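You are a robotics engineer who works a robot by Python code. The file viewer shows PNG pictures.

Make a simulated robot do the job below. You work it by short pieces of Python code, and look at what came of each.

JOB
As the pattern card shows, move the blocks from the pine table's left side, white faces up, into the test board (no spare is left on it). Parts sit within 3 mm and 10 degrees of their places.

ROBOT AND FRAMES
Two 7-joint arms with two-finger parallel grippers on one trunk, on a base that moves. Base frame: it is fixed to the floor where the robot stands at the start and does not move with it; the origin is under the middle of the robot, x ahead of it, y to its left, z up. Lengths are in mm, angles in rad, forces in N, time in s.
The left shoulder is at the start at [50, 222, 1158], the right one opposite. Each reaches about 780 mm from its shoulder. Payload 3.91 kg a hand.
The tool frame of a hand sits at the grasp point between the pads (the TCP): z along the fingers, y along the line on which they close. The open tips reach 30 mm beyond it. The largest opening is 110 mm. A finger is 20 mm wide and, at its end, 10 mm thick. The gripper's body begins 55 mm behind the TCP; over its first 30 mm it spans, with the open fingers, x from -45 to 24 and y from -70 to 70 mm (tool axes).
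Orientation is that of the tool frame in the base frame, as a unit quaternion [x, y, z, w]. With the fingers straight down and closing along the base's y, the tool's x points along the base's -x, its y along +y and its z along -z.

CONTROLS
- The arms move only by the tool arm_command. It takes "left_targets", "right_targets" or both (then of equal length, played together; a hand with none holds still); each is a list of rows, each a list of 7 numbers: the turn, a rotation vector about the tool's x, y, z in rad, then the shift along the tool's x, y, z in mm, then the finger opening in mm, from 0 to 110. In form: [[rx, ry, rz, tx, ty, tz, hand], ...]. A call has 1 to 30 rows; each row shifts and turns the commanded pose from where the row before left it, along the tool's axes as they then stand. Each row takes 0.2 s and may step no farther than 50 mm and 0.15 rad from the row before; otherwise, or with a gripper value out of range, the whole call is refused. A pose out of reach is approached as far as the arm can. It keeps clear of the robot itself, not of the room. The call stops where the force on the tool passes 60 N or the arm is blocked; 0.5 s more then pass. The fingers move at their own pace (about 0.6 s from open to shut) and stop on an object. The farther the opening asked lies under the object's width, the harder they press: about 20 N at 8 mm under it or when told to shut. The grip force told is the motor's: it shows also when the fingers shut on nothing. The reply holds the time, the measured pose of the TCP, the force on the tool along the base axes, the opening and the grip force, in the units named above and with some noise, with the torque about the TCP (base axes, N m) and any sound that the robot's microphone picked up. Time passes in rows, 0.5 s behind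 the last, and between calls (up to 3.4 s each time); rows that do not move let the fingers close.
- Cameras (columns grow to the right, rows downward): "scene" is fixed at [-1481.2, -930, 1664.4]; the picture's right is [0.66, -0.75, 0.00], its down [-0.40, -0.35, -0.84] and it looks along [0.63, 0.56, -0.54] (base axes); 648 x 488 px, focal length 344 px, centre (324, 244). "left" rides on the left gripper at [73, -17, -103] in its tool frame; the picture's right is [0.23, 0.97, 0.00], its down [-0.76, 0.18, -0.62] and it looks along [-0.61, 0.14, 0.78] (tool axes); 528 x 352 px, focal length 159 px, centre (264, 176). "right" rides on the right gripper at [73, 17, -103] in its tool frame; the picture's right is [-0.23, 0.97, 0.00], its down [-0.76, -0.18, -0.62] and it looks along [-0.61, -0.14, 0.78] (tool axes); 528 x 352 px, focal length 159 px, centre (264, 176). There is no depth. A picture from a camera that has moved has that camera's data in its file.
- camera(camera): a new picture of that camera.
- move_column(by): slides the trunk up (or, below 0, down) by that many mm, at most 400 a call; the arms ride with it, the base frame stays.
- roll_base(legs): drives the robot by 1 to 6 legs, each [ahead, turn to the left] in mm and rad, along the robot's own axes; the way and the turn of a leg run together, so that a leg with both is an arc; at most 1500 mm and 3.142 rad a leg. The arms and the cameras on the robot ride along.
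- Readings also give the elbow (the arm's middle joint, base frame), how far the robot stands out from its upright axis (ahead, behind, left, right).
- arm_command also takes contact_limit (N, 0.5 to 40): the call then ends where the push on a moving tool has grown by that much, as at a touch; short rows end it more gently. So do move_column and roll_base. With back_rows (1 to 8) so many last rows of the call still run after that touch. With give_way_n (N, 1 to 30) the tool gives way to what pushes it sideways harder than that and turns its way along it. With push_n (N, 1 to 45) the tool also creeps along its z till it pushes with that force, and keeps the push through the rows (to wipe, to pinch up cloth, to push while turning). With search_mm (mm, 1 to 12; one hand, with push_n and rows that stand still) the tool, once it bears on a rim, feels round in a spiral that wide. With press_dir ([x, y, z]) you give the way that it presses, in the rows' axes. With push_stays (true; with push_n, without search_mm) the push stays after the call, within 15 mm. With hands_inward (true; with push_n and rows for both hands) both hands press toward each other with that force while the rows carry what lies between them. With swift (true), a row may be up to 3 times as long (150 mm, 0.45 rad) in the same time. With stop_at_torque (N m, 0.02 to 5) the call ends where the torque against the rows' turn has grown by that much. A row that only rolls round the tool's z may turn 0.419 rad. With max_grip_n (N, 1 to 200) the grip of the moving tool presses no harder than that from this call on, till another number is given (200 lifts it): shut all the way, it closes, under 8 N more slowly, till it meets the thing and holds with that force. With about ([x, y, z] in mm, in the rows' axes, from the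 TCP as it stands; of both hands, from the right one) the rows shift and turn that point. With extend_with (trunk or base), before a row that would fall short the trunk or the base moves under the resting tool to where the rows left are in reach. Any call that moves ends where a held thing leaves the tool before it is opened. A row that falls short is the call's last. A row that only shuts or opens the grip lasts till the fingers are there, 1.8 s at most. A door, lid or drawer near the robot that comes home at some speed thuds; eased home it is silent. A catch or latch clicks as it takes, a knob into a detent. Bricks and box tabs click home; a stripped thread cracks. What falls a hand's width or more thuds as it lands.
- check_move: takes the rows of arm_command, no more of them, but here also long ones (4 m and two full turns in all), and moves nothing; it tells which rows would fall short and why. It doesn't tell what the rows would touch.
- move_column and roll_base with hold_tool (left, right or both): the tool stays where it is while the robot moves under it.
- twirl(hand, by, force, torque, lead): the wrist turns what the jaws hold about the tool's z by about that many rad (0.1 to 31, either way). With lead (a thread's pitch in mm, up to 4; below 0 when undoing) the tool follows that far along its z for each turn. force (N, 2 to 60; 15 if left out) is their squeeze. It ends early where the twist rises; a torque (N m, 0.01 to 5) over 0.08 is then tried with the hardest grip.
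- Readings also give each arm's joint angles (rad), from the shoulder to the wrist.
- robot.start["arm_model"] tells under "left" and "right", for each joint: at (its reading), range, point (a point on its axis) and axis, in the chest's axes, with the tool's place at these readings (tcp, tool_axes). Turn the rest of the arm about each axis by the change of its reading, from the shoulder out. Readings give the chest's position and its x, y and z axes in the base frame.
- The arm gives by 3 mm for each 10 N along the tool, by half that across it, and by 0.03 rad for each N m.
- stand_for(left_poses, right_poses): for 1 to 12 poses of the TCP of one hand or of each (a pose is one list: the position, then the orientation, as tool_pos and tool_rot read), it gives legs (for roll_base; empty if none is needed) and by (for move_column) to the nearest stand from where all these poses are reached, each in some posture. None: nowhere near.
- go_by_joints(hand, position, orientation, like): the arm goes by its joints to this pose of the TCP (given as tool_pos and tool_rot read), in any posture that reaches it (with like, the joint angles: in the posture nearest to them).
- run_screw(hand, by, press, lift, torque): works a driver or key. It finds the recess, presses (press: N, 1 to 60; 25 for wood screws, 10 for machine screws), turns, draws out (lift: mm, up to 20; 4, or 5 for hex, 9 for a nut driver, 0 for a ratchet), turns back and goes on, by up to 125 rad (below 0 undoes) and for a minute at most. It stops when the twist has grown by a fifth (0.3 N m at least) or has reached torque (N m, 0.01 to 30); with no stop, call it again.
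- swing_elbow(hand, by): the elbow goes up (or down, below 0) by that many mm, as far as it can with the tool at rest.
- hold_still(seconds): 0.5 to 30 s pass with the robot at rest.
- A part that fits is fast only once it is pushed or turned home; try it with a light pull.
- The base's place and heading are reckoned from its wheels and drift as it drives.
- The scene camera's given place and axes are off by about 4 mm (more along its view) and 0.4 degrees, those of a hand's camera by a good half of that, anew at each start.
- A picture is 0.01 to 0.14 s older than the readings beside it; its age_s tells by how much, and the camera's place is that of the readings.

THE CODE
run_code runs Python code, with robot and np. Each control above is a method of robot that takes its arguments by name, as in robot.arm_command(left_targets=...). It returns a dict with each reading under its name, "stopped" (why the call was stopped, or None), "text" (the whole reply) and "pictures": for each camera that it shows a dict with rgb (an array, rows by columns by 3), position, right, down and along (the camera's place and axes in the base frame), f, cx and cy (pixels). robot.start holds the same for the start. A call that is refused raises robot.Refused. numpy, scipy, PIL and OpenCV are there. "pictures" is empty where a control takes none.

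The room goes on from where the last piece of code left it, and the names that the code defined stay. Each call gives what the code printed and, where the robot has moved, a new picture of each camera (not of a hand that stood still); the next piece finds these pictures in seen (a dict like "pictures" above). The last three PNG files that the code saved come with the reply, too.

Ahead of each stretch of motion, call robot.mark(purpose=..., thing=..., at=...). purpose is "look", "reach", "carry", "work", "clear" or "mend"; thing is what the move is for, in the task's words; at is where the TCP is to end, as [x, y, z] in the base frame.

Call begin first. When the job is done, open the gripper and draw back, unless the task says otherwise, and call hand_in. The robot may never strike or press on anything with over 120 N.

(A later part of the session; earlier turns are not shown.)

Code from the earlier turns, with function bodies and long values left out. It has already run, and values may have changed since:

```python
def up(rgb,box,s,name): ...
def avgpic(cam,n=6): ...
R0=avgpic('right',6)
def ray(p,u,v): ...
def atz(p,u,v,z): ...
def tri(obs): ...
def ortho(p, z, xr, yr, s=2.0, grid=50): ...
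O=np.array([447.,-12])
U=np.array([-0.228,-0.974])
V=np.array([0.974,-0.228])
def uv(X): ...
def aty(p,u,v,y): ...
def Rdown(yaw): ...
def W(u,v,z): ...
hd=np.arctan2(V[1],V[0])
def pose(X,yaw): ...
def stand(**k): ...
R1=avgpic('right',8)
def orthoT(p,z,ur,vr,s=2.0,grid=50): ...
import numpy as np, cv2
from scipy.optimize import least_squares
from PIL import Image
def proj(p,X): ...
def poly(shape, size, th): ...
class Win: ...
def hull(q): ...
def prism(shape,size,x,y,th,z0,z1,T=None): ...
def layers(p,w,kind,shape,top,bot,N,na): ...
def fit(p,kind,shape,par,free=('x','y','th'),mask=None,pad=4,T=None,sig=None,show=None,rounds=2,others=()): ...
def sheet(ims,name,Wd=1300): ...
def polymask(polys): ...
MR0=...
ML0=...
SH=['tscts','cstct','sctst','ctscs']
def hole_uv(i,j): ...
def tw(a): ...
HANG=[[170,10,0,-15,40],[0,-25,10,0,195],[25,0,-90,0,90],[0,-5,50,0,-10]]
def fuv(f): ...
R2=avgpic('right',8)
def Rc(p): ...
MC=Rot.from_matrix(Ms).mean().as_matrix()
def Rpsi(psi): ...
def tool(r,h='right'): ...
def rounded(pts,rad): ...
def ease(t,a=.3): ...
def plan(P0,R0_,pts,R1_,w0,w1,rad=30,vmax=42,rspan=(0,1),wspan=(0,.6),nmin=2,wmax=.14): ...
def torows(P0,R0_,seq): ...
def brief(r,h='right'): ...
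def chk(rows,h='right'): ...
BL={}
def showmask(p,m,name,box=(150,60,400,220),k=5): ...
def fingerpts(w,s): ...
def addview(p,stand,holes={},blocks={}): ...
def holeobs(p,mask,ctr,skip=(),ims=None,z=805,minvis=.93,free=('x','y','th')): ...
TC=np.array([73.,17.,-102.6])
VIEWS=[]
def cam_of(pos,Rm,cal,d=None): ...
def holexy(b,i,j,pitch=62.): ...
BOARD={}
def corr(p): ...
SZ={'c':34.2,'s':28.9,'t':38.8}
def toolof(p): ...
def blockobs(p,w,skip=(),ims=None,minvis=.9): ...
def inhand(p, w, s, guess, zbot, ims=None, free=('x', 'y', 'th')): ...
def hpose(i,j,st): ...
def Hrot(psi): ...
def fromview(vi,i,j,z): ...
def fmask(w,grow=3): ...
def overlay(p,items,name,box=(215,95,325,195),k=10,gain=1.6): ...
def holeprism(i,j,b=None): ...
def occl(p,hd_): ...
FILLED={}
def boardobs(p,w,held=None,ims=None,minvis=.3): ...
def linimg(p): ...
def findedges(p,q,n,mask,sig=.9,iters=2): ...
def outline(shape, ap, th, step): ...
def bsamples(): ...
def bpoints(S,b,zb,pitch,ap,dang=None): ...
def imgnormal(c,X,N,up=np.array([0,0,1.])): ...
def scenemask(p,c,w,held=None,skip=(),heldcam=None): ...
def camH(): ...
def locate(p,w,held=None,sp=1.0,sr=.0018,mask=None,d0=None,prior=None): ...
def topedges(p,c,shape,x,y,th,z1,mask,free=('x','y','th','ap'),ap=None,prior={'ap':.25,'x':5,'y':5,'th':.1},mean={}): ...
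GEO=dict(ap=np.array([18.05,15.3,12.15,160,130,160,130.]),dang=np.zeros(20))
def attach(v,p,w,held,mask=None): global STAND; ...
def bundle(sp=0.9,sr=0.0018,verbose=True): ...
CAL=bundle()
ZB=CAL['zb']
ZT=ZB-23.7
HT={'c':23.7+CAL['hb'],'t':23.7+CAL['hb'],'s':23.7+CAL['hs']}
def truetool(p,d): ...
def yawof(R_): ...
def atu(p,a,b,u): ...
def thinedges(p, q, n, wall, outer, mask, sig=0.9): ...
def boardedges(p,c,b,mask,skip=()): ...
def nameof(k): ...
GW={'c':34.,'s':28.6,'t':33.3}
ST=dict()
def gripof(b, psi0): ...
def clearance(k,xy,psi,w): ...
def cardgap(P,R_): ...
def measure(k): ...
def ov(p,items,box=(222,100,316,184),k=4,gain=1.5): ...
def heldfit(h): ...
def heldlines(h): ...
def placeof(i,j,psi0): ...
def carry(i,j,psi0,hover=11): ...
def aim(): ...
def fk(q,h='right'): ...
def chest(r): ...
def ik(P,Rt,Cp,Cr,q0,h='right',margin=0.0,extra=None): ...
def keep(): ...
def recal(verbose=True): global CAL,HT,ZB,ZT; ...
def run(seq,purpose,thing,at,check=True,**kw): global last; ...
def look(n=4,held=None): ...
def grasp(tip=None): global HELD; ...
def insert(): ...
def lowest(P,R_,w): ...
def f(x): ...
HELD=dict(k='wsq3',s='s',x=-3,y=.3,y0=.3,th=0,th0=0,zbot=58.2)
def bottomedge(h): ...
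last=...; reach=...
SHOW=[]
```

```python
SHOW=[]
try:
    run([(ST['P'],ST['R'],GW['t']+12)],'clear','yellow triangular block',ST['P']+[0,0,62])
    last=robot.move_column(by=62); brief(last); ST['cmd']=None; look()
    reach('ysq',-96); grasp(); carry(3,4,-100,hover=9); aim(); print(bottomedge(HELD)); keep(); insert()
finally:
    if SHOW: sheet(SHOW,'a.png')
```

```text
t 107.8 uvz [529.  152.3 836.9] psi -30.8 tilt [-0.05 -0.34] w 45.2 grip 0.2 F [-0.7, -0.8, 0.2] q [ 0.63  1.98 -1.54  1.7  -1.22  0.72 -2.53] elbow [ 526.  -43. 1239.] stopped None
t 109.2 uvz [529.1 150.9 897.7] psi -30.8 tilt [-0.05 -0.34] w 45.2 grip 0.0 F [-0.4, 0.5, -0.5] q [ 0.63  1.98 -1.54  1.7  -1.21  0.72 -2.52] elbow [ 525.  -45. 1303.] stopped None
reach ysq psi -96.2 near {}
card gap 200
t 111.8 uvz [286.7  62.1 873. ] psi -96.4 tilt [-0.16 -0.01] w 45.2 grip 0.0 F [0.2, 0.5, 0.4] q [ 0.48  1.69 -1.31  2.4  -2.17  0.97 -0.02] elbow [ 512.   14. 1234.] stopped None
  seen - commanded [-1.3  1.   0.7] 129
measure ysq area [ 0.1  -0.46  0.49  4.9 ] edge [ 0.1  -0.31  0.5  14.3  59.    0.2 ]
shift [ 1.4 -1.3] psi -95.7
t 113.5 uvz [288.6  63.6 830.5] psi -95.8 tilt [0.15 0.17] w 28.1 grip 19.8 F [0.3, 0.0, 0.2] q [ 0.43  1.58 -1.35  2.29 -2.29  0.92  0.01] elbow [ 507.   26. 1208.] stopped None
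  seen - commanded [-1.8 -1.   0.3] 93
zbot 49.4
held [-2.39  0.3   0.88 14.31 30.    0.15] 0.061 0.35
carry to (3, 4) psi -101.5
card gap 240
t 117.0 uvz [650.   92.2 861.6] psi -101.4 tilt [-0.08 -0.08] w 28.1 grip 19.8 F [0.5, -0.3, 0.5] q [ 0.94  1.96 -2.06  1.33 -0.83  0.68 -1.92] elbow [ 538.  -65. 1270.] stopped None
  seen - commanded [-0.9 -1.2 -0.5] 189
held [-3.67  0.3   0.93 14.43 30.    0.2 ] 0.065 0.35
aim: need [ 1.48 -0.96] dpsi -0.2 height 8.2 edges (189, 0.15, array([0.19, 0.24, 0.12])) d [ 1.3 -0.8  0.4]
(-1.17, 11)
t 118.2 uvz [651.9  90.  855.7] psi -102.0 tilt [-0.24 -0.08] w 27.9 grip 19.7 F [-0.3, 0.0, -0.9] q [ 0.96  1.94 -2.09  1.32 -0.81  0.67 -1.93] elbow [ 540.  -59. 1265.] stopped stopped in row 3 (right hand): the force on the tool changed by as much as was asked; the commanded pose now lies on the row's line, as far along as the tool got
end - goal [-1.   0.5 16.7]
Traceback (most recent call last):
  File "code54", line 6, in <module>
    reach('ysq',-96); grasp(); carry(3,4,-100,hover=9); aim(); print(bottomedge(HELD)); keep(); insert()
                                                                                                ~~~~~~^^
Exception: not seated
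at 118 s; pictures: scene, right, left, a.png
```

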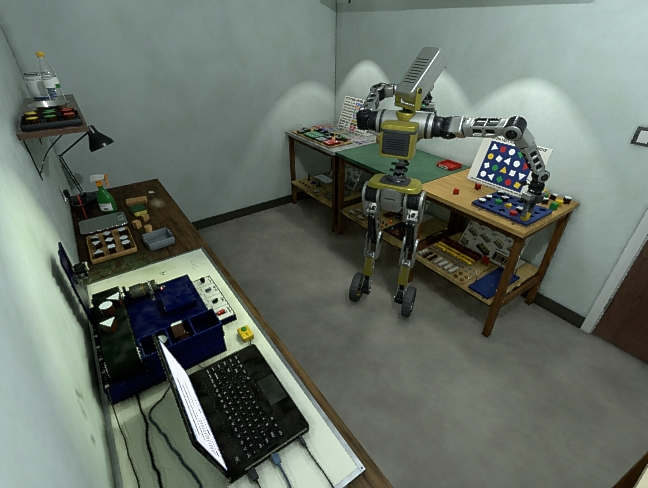

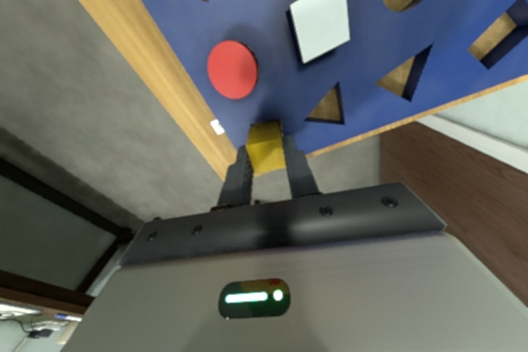

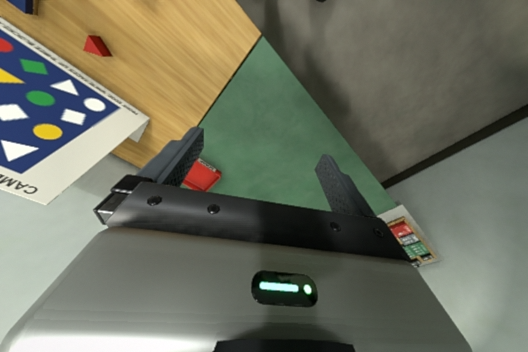

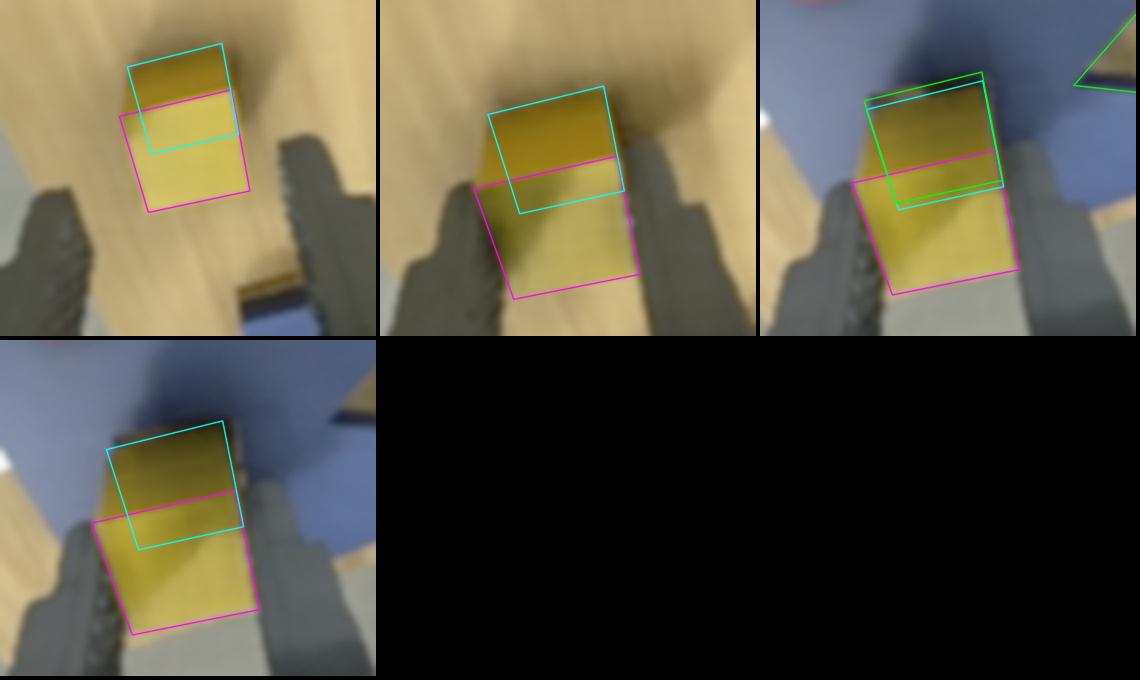

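```python
for p_,st,vi in ((R0,0,0),(R1,1,1)):
    cq=dict(p_); cq.update(cam_of(p_['position'],Rc(p_),CAL['cal'],VIEWS[vi]['d']))
    for (i,j) in ((3,4),(3,2),(0,4),(0,1)):
        xy,th=hpose(i,j,st)
        f=fit(cq,'hole','s',dict(x=xy[0],y=xy[1],th=th-.04,size=30.6,z0=ZB-14,z1=ZB),mask=MR0,pad=3)
        if f: print(vi,(i,j),np.round([f['x']-xy[0],f['y']-xy[1],np.degrees(f['th']-th),f['rms'],f['vis']],2))
# edge residuals of that hole in the kept views
for n,v in enumerate(VIEWS):
    if 'edges' in v:
        S,q,nn=v['edges']; k=S[:,6]==19
        if k.sum()>5:
            c_=cam_of(v['pos'],v['R'],CAL['cal'],v['d']); es=[]
            for da in np.arange(-8,3,1.):
                dd=np.zeros(20); dd[19]=np.radians(da); es.append(np.sqrt(np.mean((((proj(c_,bpoints(S[k],BOARD[v['stand']],ZB,CAL['pitch'],GEO['ap'],dd)[0])-q[k])*nn[k]).sum(1))**2)))
            print(n,k.sum(),'best',np.arange(-8,3,1.)[np.argmin(es)],np.round(min(es),2))
look(8,held=HELD); h=dict(HELD); h['zbot']=ST['P'][2]-ZB; print(h['zbot']); heldfit(h); print(bottomedge(h))
HANG[3][4]=-15
A=ov(ST['p'],[],box=(240,112,296,180),k=10,gain=2.2); B=ov(ST['p'],heldlines(h)+[(ST['c'],holeprism(3,4)[0],(0,255,0))],box=(240,112,296,180),k=10,gain=2.2)
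Image.fromarray(np.concatenate([A,B],1)).save('a.png')
```

```text
0 (3, 4) [-0.9  -0.09 -5.43  2.56  1.  ]
0 (3, 2) [-0.37  0.72 -2.42  1.52  0.44]
0 (0, 1) [ 0.02 -0.06 -1.97  1.19  0.34]
1 (3, 4) [-0.12 -0.06 -3.83  2.43  0.81]
1 (3, 2) [ 0.03  0.07 -1.1   2.55  1.  ]
1 (0, 4) [ 0.15  0.89 -1.16  3.68  1.  ]
1 (0, 1) [-0.58 -0.01 -0.61  2.16  1.  ]
1 10 best -4.0 0.13
7 9 best -5.0 0.04
8 13 best -4.0 0.11
9 27 best -5.0 0.11
14 32 best -4.0 0.12
  seen - commanded [ 0. -0.  0.] 165
52.121826340101165
held [-1.69  0.3   1.47 14.9  29.    0.36] 0.09 0.35
(-1.29, 11)
at 118 s; pictures: a.png
```

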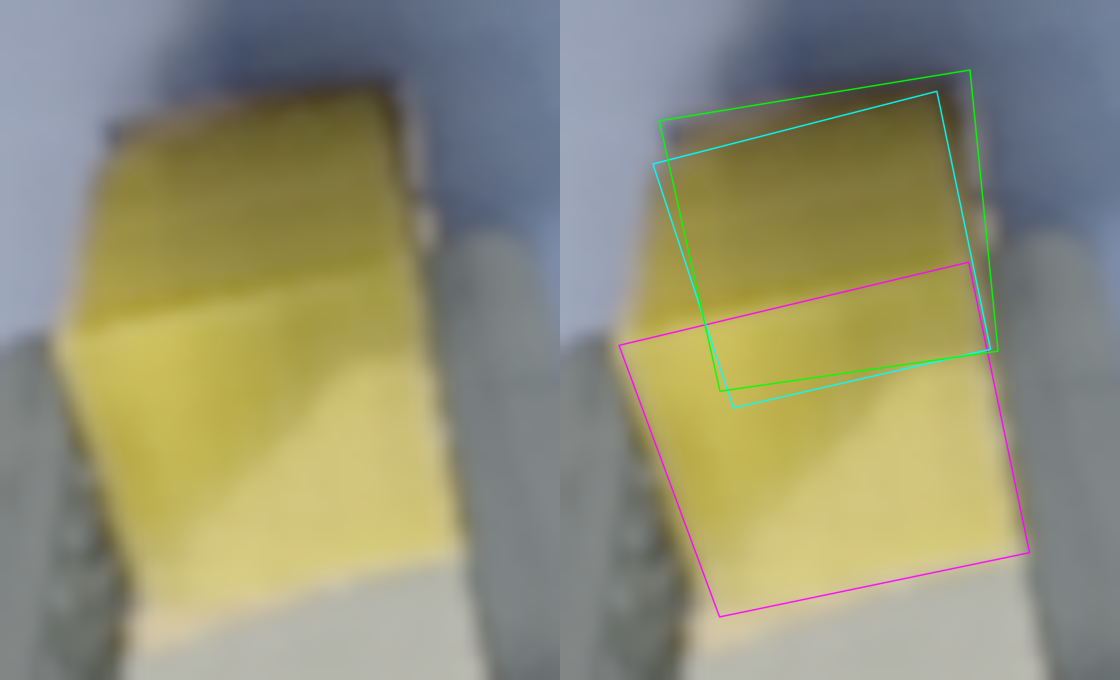

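```python
GEO['dang'][19]=0
HELD.update(zbot=h['zbot'],x=-2.0,y=.3,th=np.radians(.2))
xy,psi=placeof(3,4,-105); P,R_=ST['P'],ST['R']; Rp=Rpsi(psi); w=GW['s']-10; zf=ZB-14+HELD['zbot']
print(np.round(Hrot(psi).T@(xy-P[:2]),2),psi,yawof(R_))
seq=[(P+[0,0,2],R_,w),(np.r_[xy,P[2]+2.5],Rp,w)]+[(np.r_[xy,z],Rp,w) for z in np.linspace(P[2]+2.5,zf-2.5,5)[1:]]
run(seq,'mend','yellow square block',np.r_[xy,zf],contact_limit=4)
FILLED[3,4]='ysq'; look(held=HELD); print(ST['P']-np.r_[xy,zf])
```

```text
[-1.77  0.79] -105.84552537604064 -101.96265394182572
t 120.2 uvz [648.8  91.8 841.7] psi -105.6 tilt [0.01 0.32] w 27.9 grip 19.6 F [0.2, -0.7, 0.8] q [ 0.96  1.9  -2.14  1.3  -0.76  0.62 -1.88] elbow [ 542.  -48. 1257.] stopped stopped in row 6 (right hand): the force on the tool changed by as much as was asked; the commanded pose now lies on the row's line, as far along as the tool got
[ 0.75815803  0.54037985 -1.02934194]
at 120 s; pictures: scene, right
```

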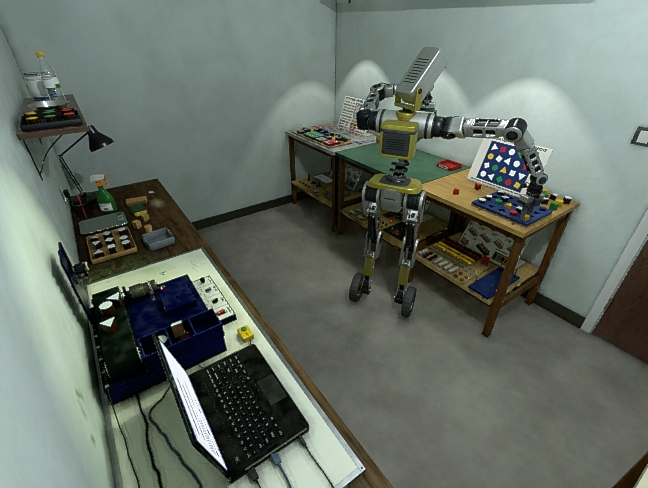

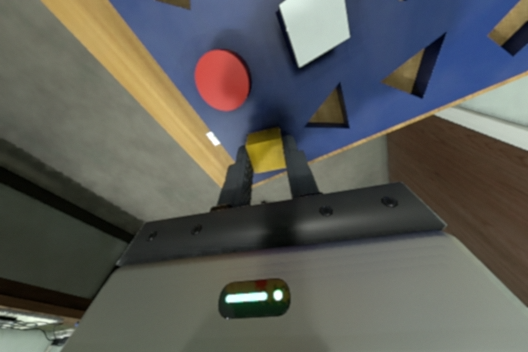

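```python
def angcheck():
  for i in range(4):
    for j in range(5):
        if (i,j) in FILLED or SH[i][j]=='c': continue
        E=0;N=0; das=np.arange(-6,6.1,.5)
        for v in VIEWS:
            if 'edges' not in v: continue
            S,q,nn=v['edges']; k=S[:,6]==i*5+j
            if k.sum()<5: continue
            c_=cam_of(v['pos'],v['R'],CAL['cal'],v['d']); N+=k.sum()
            E=E+np.array([np.sum((((proj(c_,bpoints(S[k],BOARD[v['stand']],ZB,CAL['pitch'],GEO['ap'],np.full(20,np.radians(da)))[0])-q[k])*nn[k]).sum(1))**2) for da in das])
        print((i,j),SH[i][j],HANG[i][j],N,das[np.argmin(E)],np.round(np.sqrt(E.min()/N),2))
for v in VIEWS:
    if 'edges' in v:
        S,q,nn=v['edges']; S[S[:,6]==19,2]-=np.radians(5)
angcheck()
def aim():
    h=HELD; i,j=ST['hole']; look(5,held=h); x0=h['x']; heldfit(h); slip=(x0-h['x'])/.62
    if slip>.9: print('slipped',round(slip,1)); h['zbot']+=slip; h['x']=x0; heldfit(h)
    P,R_=ST['P'],ST['R']; xy,psi=placeof(i,j,ST['psi']); info=ST['info']
    print('aim: need',np.round(Hrot(psi).T@(xy-P[:2]),2),'dpsi',round(psi-yawof(R_),2),'height',round(P[2]-h['zbot']-ZB,1),'edges',None if info is None else (len(info['e']),round(float(np.std(info['e'])),2),np.round(np.sqrt(np.diag(info['cov']))[3:],2)),'d',np.round(ST['d'][3:],1),'bottom',bottomedge(h))
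    SHOW.append(ov(ST['p'],heldlines(h)+[(ST['c'],holeprism(a,b)[0],(0,255,0)) for a in range(4) for b in range(5) if (a,b) not in FILLED and abs(a-i)<2 and abs(b-j)<2]))
    ST.update(goal=np.r_[xy,ZB-14+h['zbot']],gpsi=psi)
    if abs(h['x']-x0)>1 or slip>2.5 or np.linalg.norm(xy-P[:2])>6 or abs(psi-yawof(R_))>4 or info is None or last['right_finger_force']<12: raise Exception('look again')
ST['cmd']=ST['P'].copy()
SHOW=[]
try:
    reach('rtri',-90,release='s'); grasp(); carry(1,4,-105,hover=10); aim(); keep(); insert()
finally:
    if SHOW: sheet(SHOW,'a.png')
```

```text
(0, 1) s 10 87 0.0 0.15
(0, 3) t -15 97 -0.5 0.12
(0, 4) s 40 106 0.0 0.11
(1, 2) t 10 172 0.0 0.14
(1, 4) t 195 113 0.0 0.14
(2, 4) t 90 86 0.0 0.18
(3, 1) t -5 216 0.0 0.1
(3, 2) s 50 302 0.0 0.12
reach rtri psi -89.8 near {}
card gap 224
t 124.4 uvz [209.6 107.5 869.9] psi -89.6 tilt [-0.25  0.05] w 51.0 grip 0.1 F [0.3, 0.3, -0.5] q [ 0.44  1.34 -1.    2.25 -2.1   1.29 -0.15] elbow [ 480.   52. 1147.] stopped None
  seen - commanded [-0.3  0.6  2.3] None
measure rtri area [ 1.29 -0.52 -0.01  4.6 ] edge [ 1.43 -0.66  0.66 11.44 55.    0.22]
shift [ 1.7 -1.3] psi -89.1
t 126.1 uvz [210.1 108.7 831.3] psi -89.3 tilt [ 0.18 -0.14] w 33.1 grip 20.4 F [0.0, -0.9, -0.4] q [ 0.39  1.27 -1.04  2.15 -2.18  1.24 -0.18] elbow [ 474.   51. 1127.] stopped None
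  seen - commanded [-0.7  0.8  2.9] None
zbot 48.8
held [-0.14  5.93  1.64 11.18 37.    0.51] 0.073 0.591
carry to (1, 4) psi -107.3
card gap 126
t 130.4 uvz [649.2 211.8 860.6] psi -107.3 tilt [ 0.08 -0.08] w 33.1 grip 20.9 F [0.3, 0.2, 0.1] q [ 0.55  1.62 -1.58  0.85 -0.72  0.91 -1.83] elbow [ 512.   21. 1214.] stopped None
  seen - commanded [ 0.5 -0.3 -0.4] 245
held [-0.34  5.82  0.55 11.29 39.    0.13] 0.061 0.486
aim: need [-0.11 -1.45] dpsi 1.28 height 6.7 edges (245, 0.16, array([0.16, 0.15, 0.08])) d [-0.5 -1.3 -0.6] bottom (0.15, 11)
t 132.3 uvz [648.4 210.  837.5] psi -106.0 tilt [-0.4   0.09] w 33.1 grip 19.9 F [-0.6, -0.2, 0.7] q [ 0.52  1.56 -1.62  0.79 -0.63  0.88 -1.91] elbow [ 509.   24. 1202.] stopped stopped in row 6 (right hand): the force on the tool changed by as much as was asked; the commanded pose now lies on the row's line, as far along as the tool got
end - goal [-0.6 -0.2 -0.1]
at 132 s; pictures: scene, right, a.png
```

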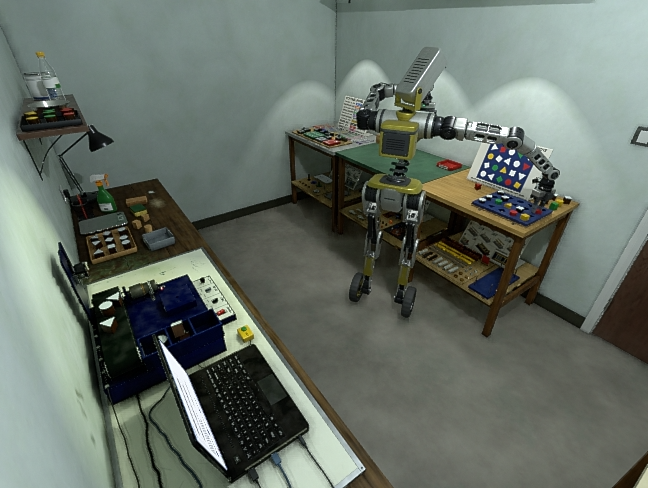

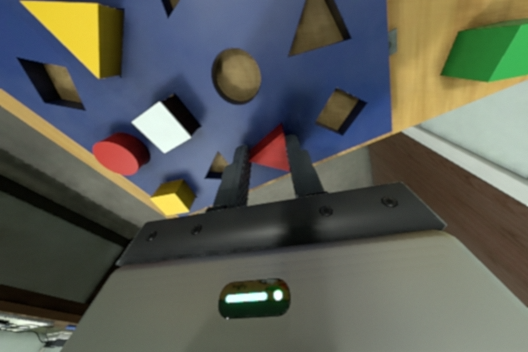

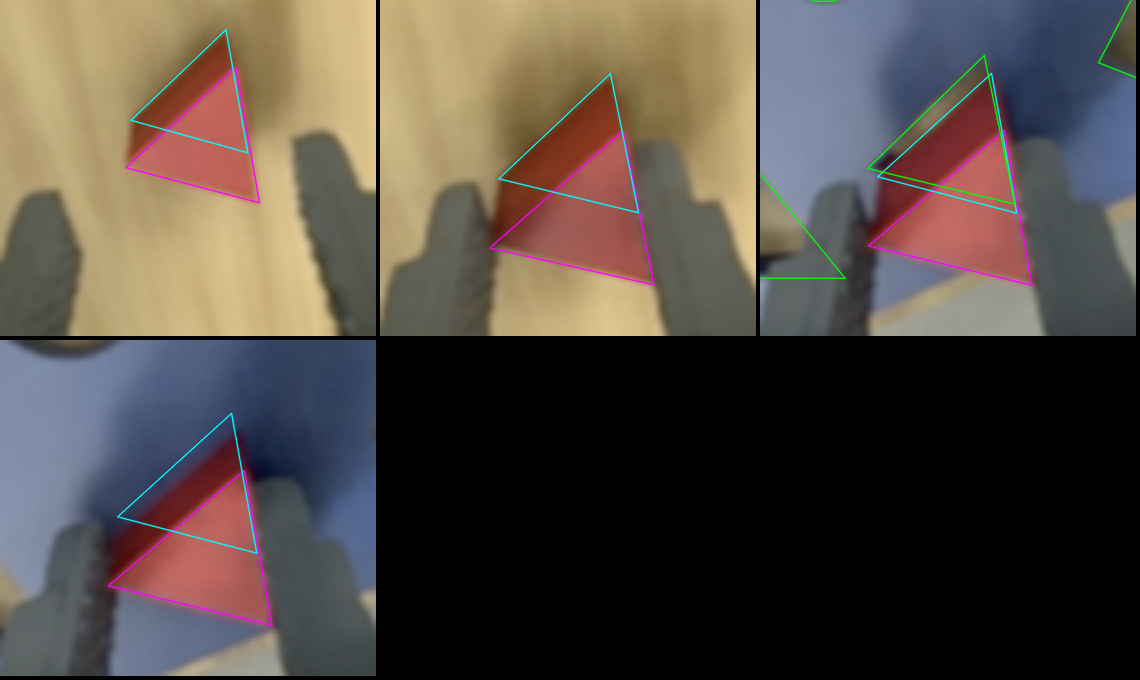

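```python
Sx=avgpic('scene',4); up(Sx['rgb'],(470,100,648,400),4,'a.png')
for nm,px in {'skirt a':(540,309),'skirt b':(578,328),'frame bottom':(588,333),'door bottom':(596,335),'door bottom2':(646,363),'leg FR':(486,335),'leg BR':(527,305),'skirt far':(200,229),'skirt corner':(290,203)}.items(): print(nm,uv(atz(Sx,*px,0)))
for nm,px in {'bench a':(157,179),'bench b':(205,245),'bench c':(390,486),'thing':(636,486)}.items(): print(nm,uv(atz(Sx,*px,780)),uv(atz(Sx,*px,0)))
for nm,px in {'tab BR':(579.1,203.1),'tab FR':(524.2,233.7),'tab FL':(415.8,186.7)}.items(): print(nm,uv(atz(Sx,*px,780)))
c1=corr(R1)
for nm,px in {'FR corner':(165,114),'wall floor a':(112,184),'wall floor b':(5,131),'door bot':(160,171),'door bot2':(125,181)}.items(): print(nm,uv(atz(c1,*px,780 if 'FR' in nm else 0)))
Image.fromarray(orthoT(corr(R2),ZT+33,(480,760),(330,640),3.5)).save('b.png')
```

```text
skirt a [765. 588.   0.]
skirt b [999. 609.   0.]
frame bottom [1056.  614.    0.]
door bottom [1093.  637.    0.]
door bottom2 [1354.  632.    0.]
leg FR [684.  67.   0.]
leg BR [691. 555.   0.]
skirt far [-1718.  -963.     0.]
skirt corner [-1708.    44.     0.]
bench a [-1136. -1304.   780.] [-3314.  -982.    -0.]
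bench b [ -122. -1326.   780.] [-1406. -1023.     0.]
bench c [ 1124. -1334.   780.] [  940. -1039.     0.]
thing [1451. -879.  780.] [1554. -182.    0.]
tab BR [713. 629. 780.]
tab FR [710.  18. 780.]
tab FL [-16.  32. 780.]
FR corner [704.   2. 780.]
wall floor a [2145.  617.    0.]
wall floor b [2513.  -34.    0.]
door bot [1579.  582.    0.]
door bot2 [1989.  613.    0.]
at 132 s; pictures: a.png, b.png
```

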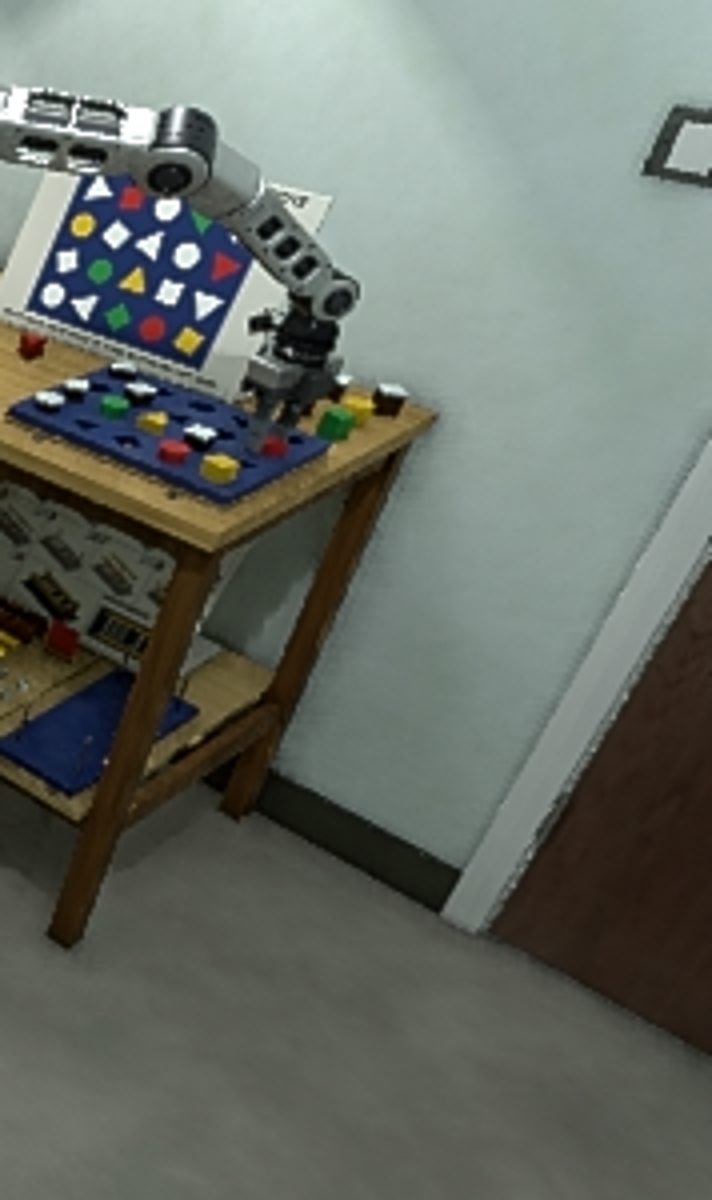

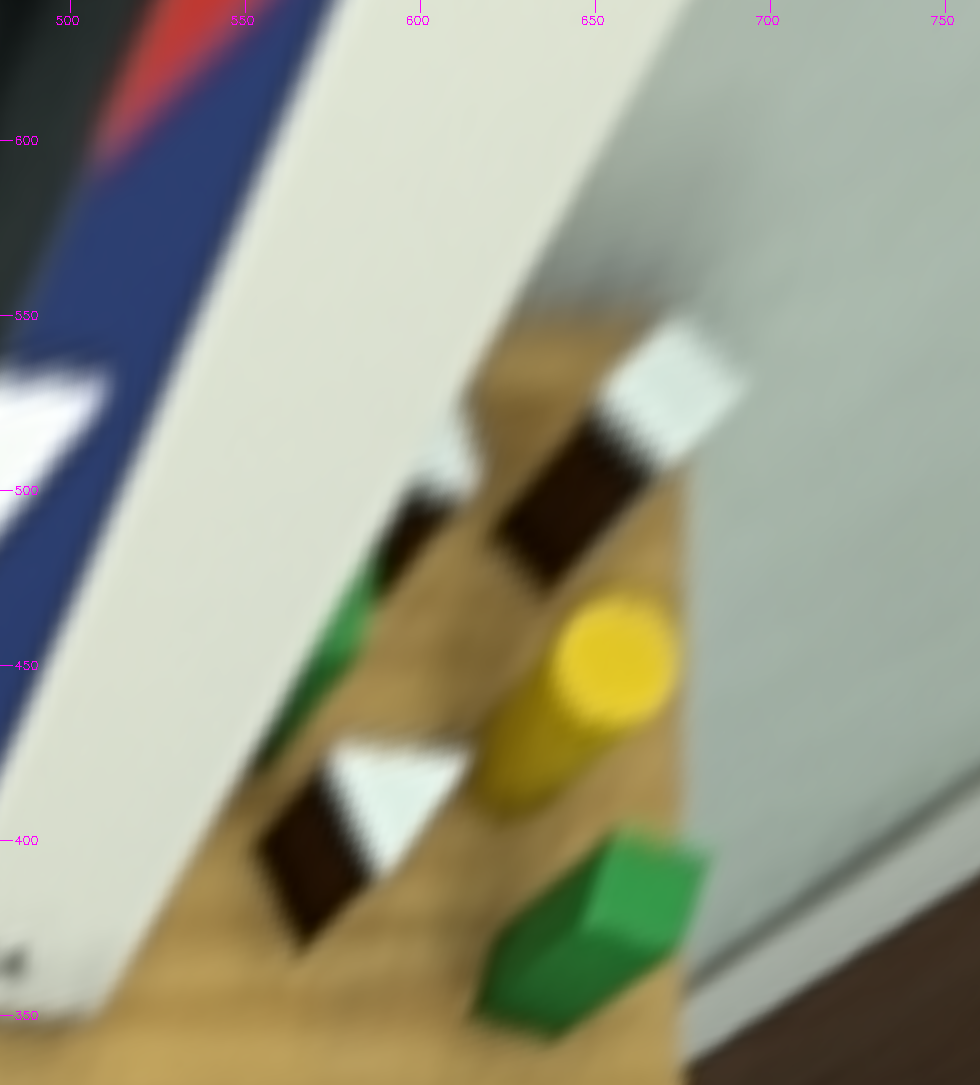

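```python
for px in ((145,220),(403,182),(118,265),(444,229)):
    c_=cam_of(TC,MC,CAL['cal']); d=ray(c_,*px); print(px,np.round(c_['position']+d*(24-c_['position'][0])/d[0],1))
def basepose(r): x,y,h=r['robot x, y, heading']; return np.array([x,y]),h
bp,bh=basepose(last)
def rob(x,y,z): return np.r_[bp+np.array([[np.cos(bh),-np.sin(bh)],[np.sin(bh),np.cos(bh)]])@[x,y],z]
tgt=rob(300,-320,960); P,R_=ST['P'],ST['R']; print(uv(tgt))
seq=[(P,R_,GW['t']+12)]+plan(P,R_,[P+[0,0,75],tgt],Rdown(bh+np.radians(-115)),GW['t']+12,46,rad=35,rspan=(.2,1))
run(seq,'clear','red triangular block',tgt); print(last['stands out'],last['right_elbow'])
look(6); keep() if ST['info'] else None
def sim(legs,p,h):
    p=np.array(p,float); out=[]
    for a,t in legs:
        for k in range(20):
            p=p+a/20*np.array([np.cos(h+t/40),np.sin(h+t/40)]); h+=t/20; out.append(np.r_[(p-O)@U,(p-O)@V,np.degrees(h-hd)])
    return np.array(out)
e=np.array(last['right_elbow'])[:2]-bp; print('elbow radius',np.linalg.norm(e))
```

```text
(145, 220) [ 24.  -55.4 -55.9]
(403, 182) [ 24.   55.1 -57.3]
(118, 265) [ 24.  -53.3 -76.2]
(444, 229) [ 24.   53.4 -76.6]
[214. 132. 960.]
t 136.7 uvz [215.8 133.8 960.9] psi -85.6 tilt [-0.16 -0.02] w 45.3 grip 0.0 F [0.5, -0.2, 0.4] q [ 0.35  1.41 -0.57  2.3  -1.82  1.51 -0.32] elbow [ 488.   47. 1170.] stopped None
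[447.0, 293.0, 300.0, 582.0] [381.6, -498.1, 1169.5]
  seen - commanded [ 0.7 -0.9 -0.6] 42
elbow radius 524.4032799287205
at 137 s; pictures: scene, right
```

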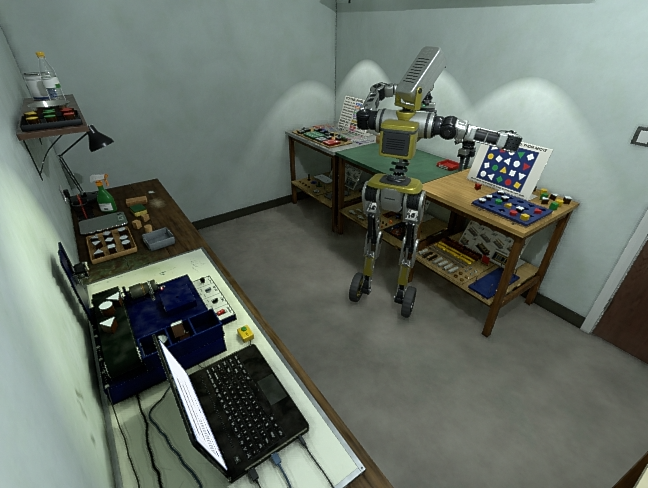

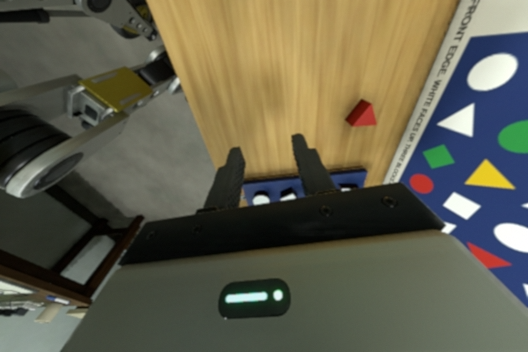

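```python
bp,bh=basepose(last)
legs=[[0,np.radians(-95.5)-(bh-hd)],[630,0],[520,np.radians(95.5)]]
o=sim(legs,bp,bh); print(np.round(o[[19,39,44,49,54,59]])); print(np.round(np.hypot(np.maximum(o[:,0]-712,0),np.minimum(o[:,1],0))[20:].min()))
robot.mark(purpose='reach',thing='blocks behind the test board',at=[float(a) for a in W(600,80,960)])
last=robot.roll_base(legs=[[float(a),float(b)] for a,b in legs]); print(last['text']); bp,bh=basepose(last); print(uv(np.r_[bp,0]),np.degrees(bh-hd))
```

```text
[[  85. -288.  -96.]
 [ 712. -348.  -96.]
 [ 840. -334.  -72.]
 [ 952. -268.  -48.]
 [1027. -164.  -24.]
 [1054.  -37.   -0.]]
291.0
t: 149.4
left_tool_pos: [618.4, -1116.5, 1167.6]
left_tool_rot: [0.094, 0.996, 0.0, 0.0]
left_wrist_force: [0.3, 0.3, -0.1]
left_ft_torque: [0.01, -0.01, -0.04]
left_width: 110.0
left_finger_force: 0.0
left_joint angles: [1.883, 0.143, -1.503, 1.504, 1.874, -1.7, 1.391]
left_elbow: [601.5, -830.9, 1313.2]
right_tool_pos: [462.4, -1379.1, 961.0]
right_tool_rot: [0.889, 0.458, 0.001, -0.003]
right_wrist_force: [0.0, -0.3, -0.2]
right_ft_torque: [-0.01, -0.03, -0.02]
right_width: 45.3
right_finger_force: 0.1
right_joint angles: [0.351, 1.412, -0.572, 2.299, -1.822, 1.508, -0.332]
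right_elbow: [218.1, -1528.7, 1175.7]
trunk travel left (down, up): [-463.0, 19.0]
robot x, y, heading: [232.7, -1004.3, -0.189]
stands out: [447.0, 293.0, 300.0, 582.0]
chest position: [229.9, -1008.5, 1221.4]
chest axes: [[0.9823, -0.1874, 0.0004], [0.1874, 0.9823, 0.0002], [-0.0004, -0.0002, 1.0]]
stops so far: 1
cut short: leg 3
[1015.   18.    0.] 2.3460242792784656
at 149 s; pictures: scene, right, left
```

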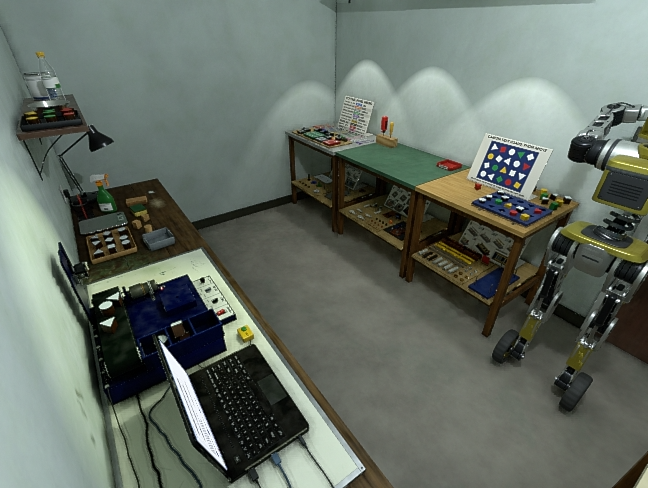

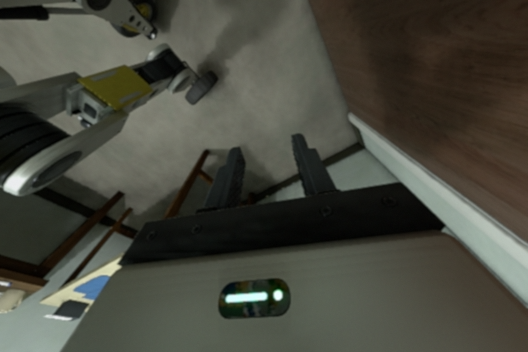

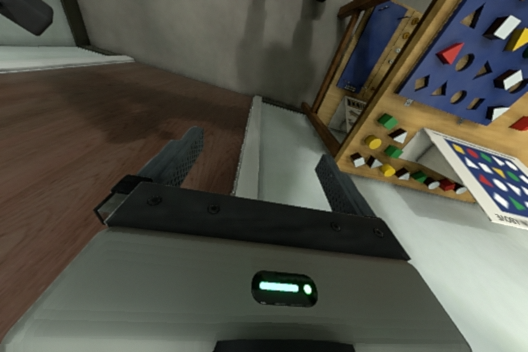

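```python
L3=avgpic('left',16); L3['sig']=.56
Image.fromarray(np.rot90(np.array(Image.fromarray(np.clip(L3['rgb'][100:230,335:528],0,255).astype(np.uint8)).resize((193*7,130*7),Image.BICUBIC)),2)).save('a.png')
Image.fromarray(orthoT(L3,ZB+9,(100,800),(150,680),1.9)).save('b.png')
print(uv(L3['position']))
```

```text
[1056.  349. 1270.]
at 149 s; pictures: a.png, b.png
```

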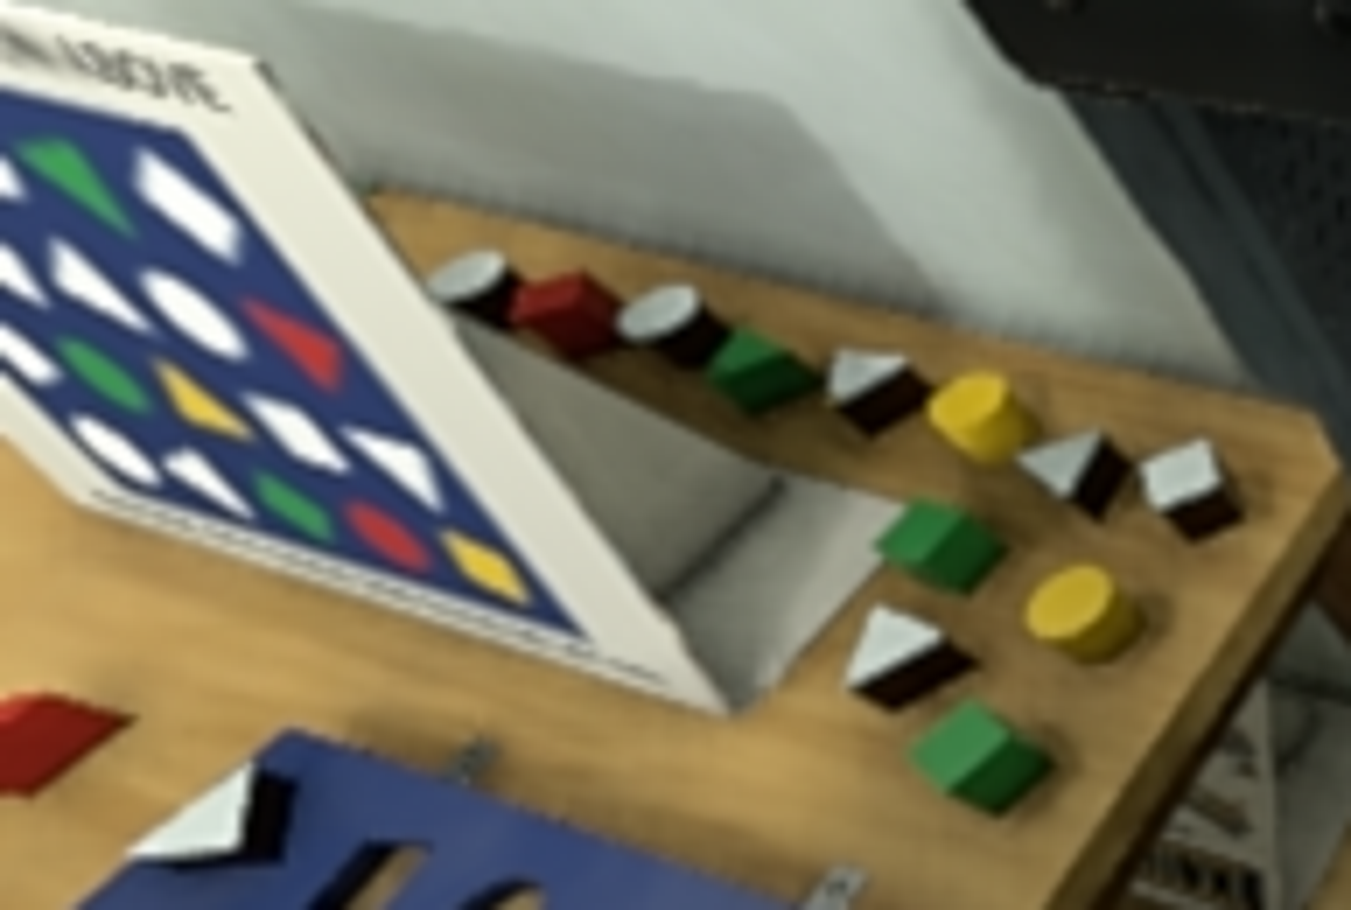

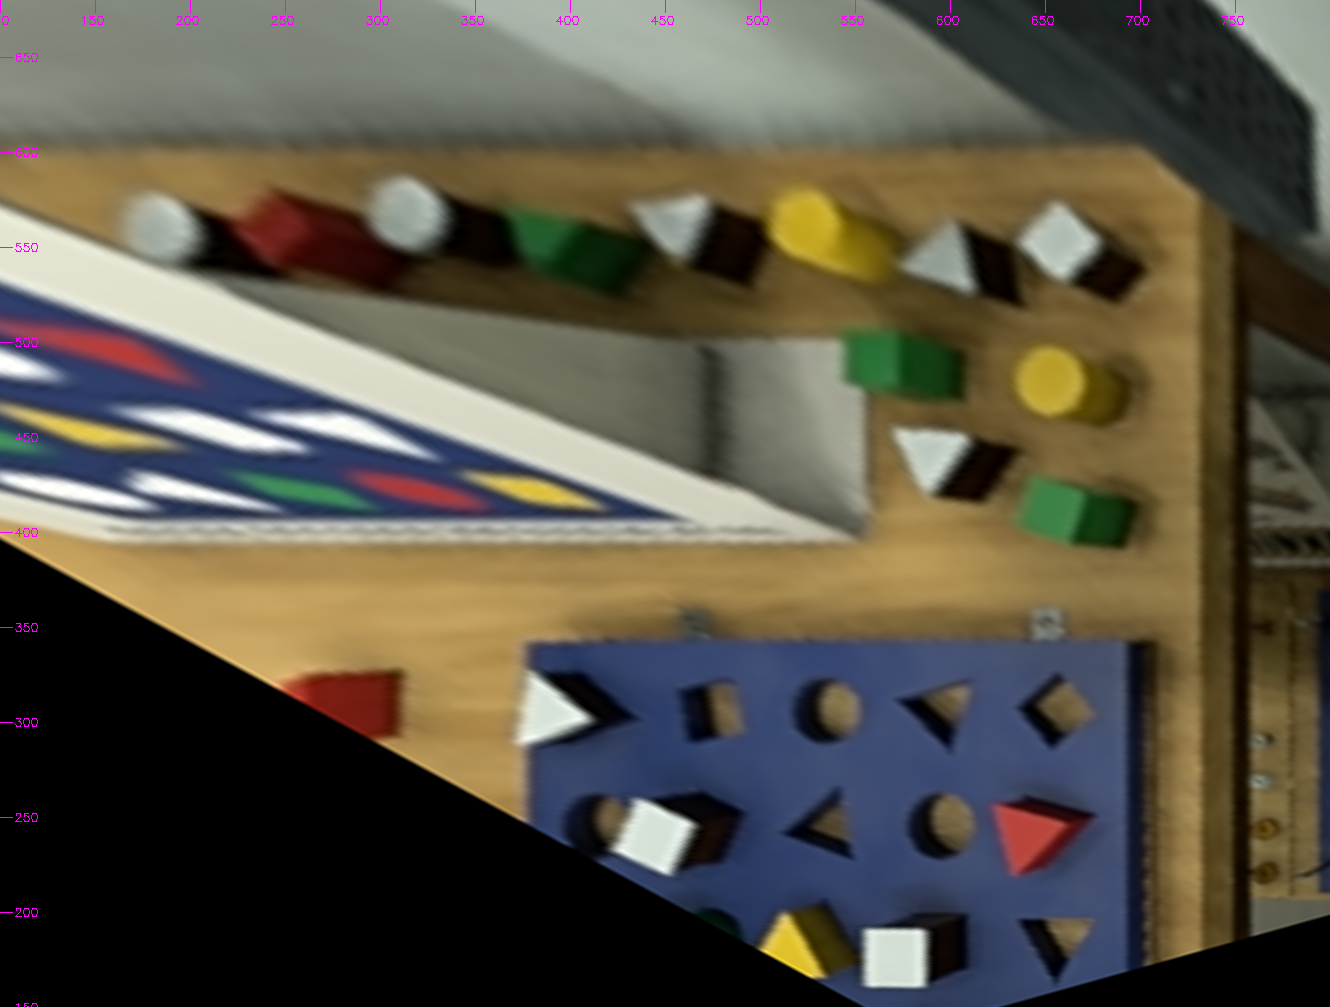

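```python
legs=[[-50,0.70],[25,1.354]]
o=sim(legs,bp,bh); print(np.round(o[[19,29,39]]))
robot.mark(purpose='reach',thing='blocks behind the test board',at=[float(a) for a in W(590,100,960)])
last=robot.roll_base(legs=legs); brief(last); print(last['robot x, y, heading']); bp,bh=basepose(last); print(uv(np.r_[bp,0]),np.degrees(bh-hd))
Rn=avgpic('right',6); Rn['sig']=.8
Image.fromarray(orthoT(corr(Rn),ZB,(300,800),(0,650),1.7)).save('a.png')
```

```text
[[1034.  -28.   42.]
 [1023.  -22.   81.]
 [1011.  -24.  120.]]
t 155.1 uvz [603.6 113.  962.2] psi 3.5 tilt [ 0.28 -0.31] w 45.3 grip 0.1 F [0.2, -0.3, -0.2] q [ 0.35  1.41 -0.57  2.3  -1.82  1.51 -0.33] elbow [ 697.  387. 1171.] stopped None
[189.5, -999.0, 1.832]
[1020.  -26.    0.] 118.14079467521786
at 155 s; pictures: scene, right, left, a.png
```

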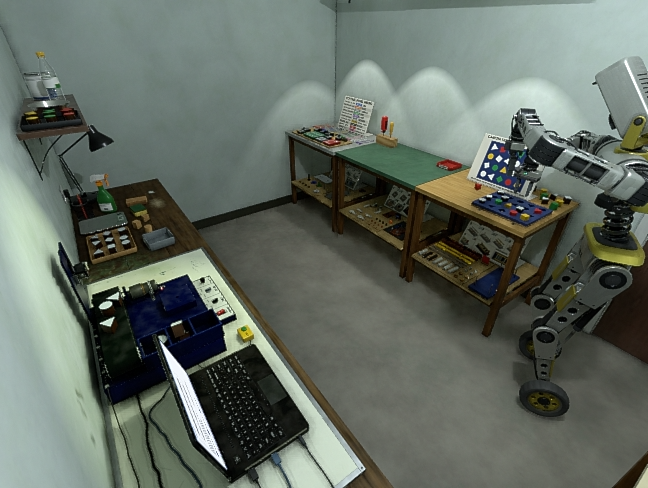

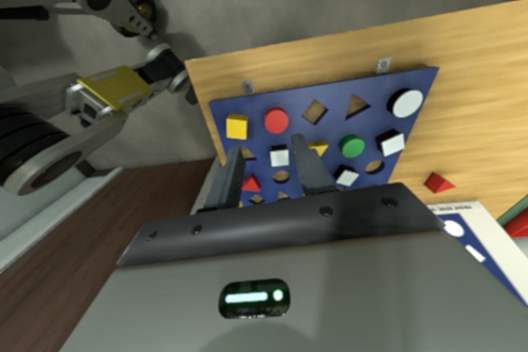

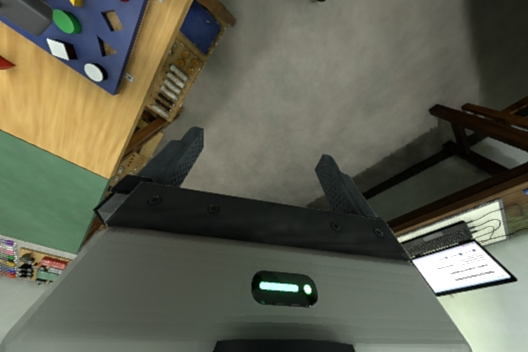

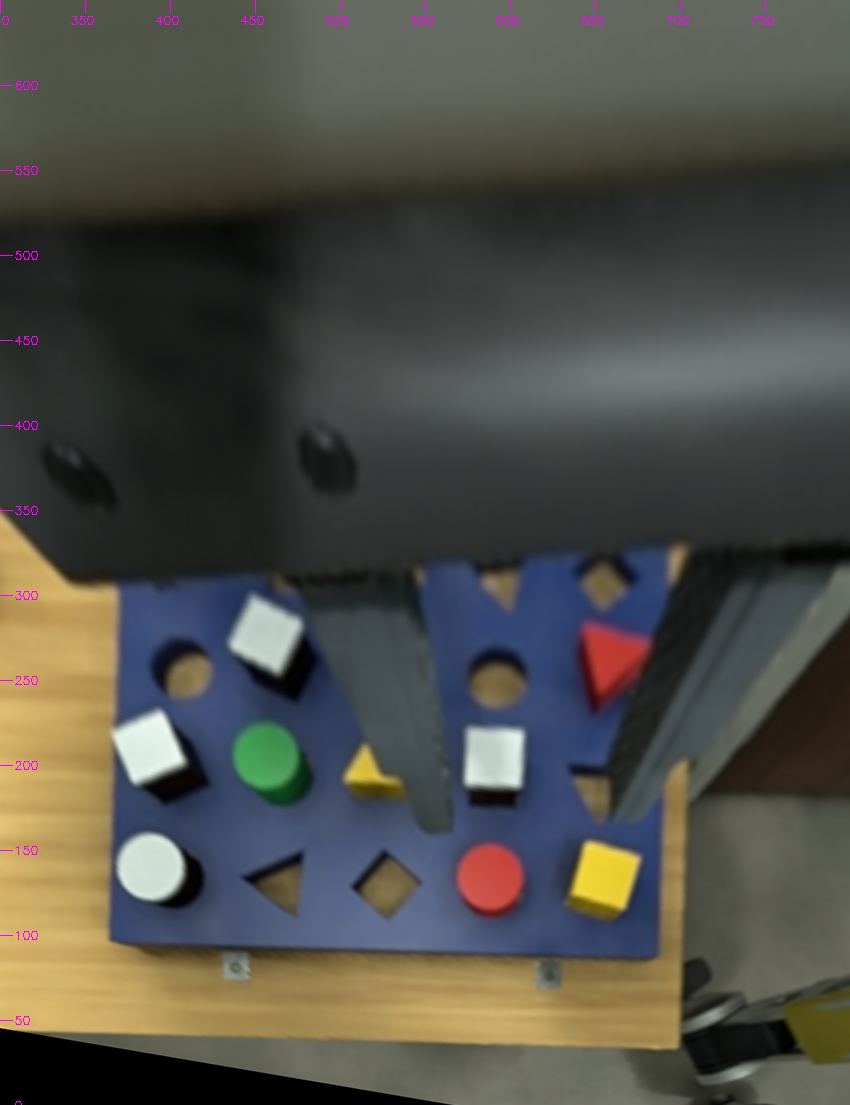

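```python
def touv(X): X=np.asarray(X); return np.array([(X[:2]-O)@U,(X[:2]-O)@V])
BUV=np.r_[touv(BOARD[2]),BOARD[2][2]-tw(0)]; print(BUV)
def fitboard(p,c,b,mask):
    b=np.array(b,float)
    for it in range(6):
        S,q,n=boardedges(p,c,b,mask,skip=FILLED)
        f=lambda b:((proj(c,bpoints(S,b,ZB,CAL['pitch'],GEO['ap'],GEO['dang'])[0])-q)*n).sum(1)/.4
        s=least_squares(f,b,loss='soft_l1',x_scale=[1,1,.01]); b=s.x
    print('board edges',len(S),np.round(np.std(s.fun)*.4,2),np.round(touv(b),1),np.round(np.degrees(b[2]-tw(0)),2)); return b
# left picture, in the odometry frame of that moment
bL=fitboard(L3,L3,np.r_[W(524.5,213.5,0)[:2],tw(-0.3)],ML0)
def mapuv(X,b):
    d=np.asarray(X)[:2]-b[:2]; a=BUV[2]-b[2]
    return BUV[:2]+np.array([[np.cos(a),-np.sin(a)],[np.sin(a),np.cos(a)]])@d
G={'wcylA':('c',185,560,0),'rsq':('s',250,556,35),'wcylB':('c',315,567,0),'gtri2':('t',387,555,-25),'wtri3':('t',458,562,-15),'ycyl2':('c',523,563,0),'wtri2':('t',600,543,10),'wsq4':('s',662,551,45),'gtri':('t',562,488,0),'ycyl':('c',653,479,0),'wtri1':('t',590,442,90),'gsq':('s',660,409,-15)}
ims=[];RB_UV={}
for k,(s,u,v,a) in G.items():
    X=W(u,v,0); best=None
    for sh in ([s] if k[0]!='g' or k=='gsq' else ['t','s']):
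        for da in ([0] if sh=='c' else [-30,0,30]):
            f=fit(L3,'block',sh,dict(x=X[0],y=X[1],th=tw(a+da),size=SZ[sh],z0=ZT,z1=ZT+HT[sh]),mask=ML0,pad=1.5,rounds=2)
            if f and (best is None or f['rms']<best[1]['rms']): best=(sh,f)
            if k[0]=='g' and f: print('   ',k,sh,da,round(f['rms'],1))
    sh,f=best; fit(L3,'block',sh,f,mask=ML0,pad=1.5,rounds=1,show=ims)
    RB_UV[k]=(sh,*mapuv([f['x'],f['y']],bL),np.degrees(f['th']-bL[2]+BUV[2])); print(k,sh,np.round(RB_UV[k][1:],1),round(f['rms'],1))
sheet([cv2.resize(i,None,fx=1.5,fy=1.5) for i in ims],'a.png')
```

```text
[524.387248   185.51778475  -0.01126654]
board edges 229 0.16 [524.  212.4] 0.04
wcylA c [187.8 536.7  -0.7] 10.4
rsq s [253.9 536.   45.9] 12.3
wcylB c [318.  544.   -0.7] 5.3
    gtri2 t -30 9.8
    gtri2 t 0 9.8
    gtri2 t 30 10.1
    gtri2 s -30 6.4
    gtri2 s 0 6.8
    gtri2 s 30 8.6
gtri2 s [396.  523.1 -59.8] 6.4
wtri3 t [458.8 537.2 -22.5] 9.6
ycyl2 c [527.9 535.7  -0.7] 7.6
wtri2 t [600.4 516.3  12.1] 5.2
wsq4 s [666.7 522.5  45. ] 5.1
    gtri t -30 5.4
    gtri t 0 9.7
    gtri t 30 7.5
    gtri s -30 9.0
    gtri s 0 8.6
    gtri s 30 8.8
gtri t [565.2 471.   -5.8] 5.4
ycyl c [656.2 451.5  -0.7] 3.4
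wtri1 t [592.5 413.8  84.9] 5.0
    gsq s -30 4.2
    gsq s 0 4.2
    gsq s 30 4.1
gsq s [659.9 383.  -18.3] 4.1
at 155 s; pictures: a.png
```

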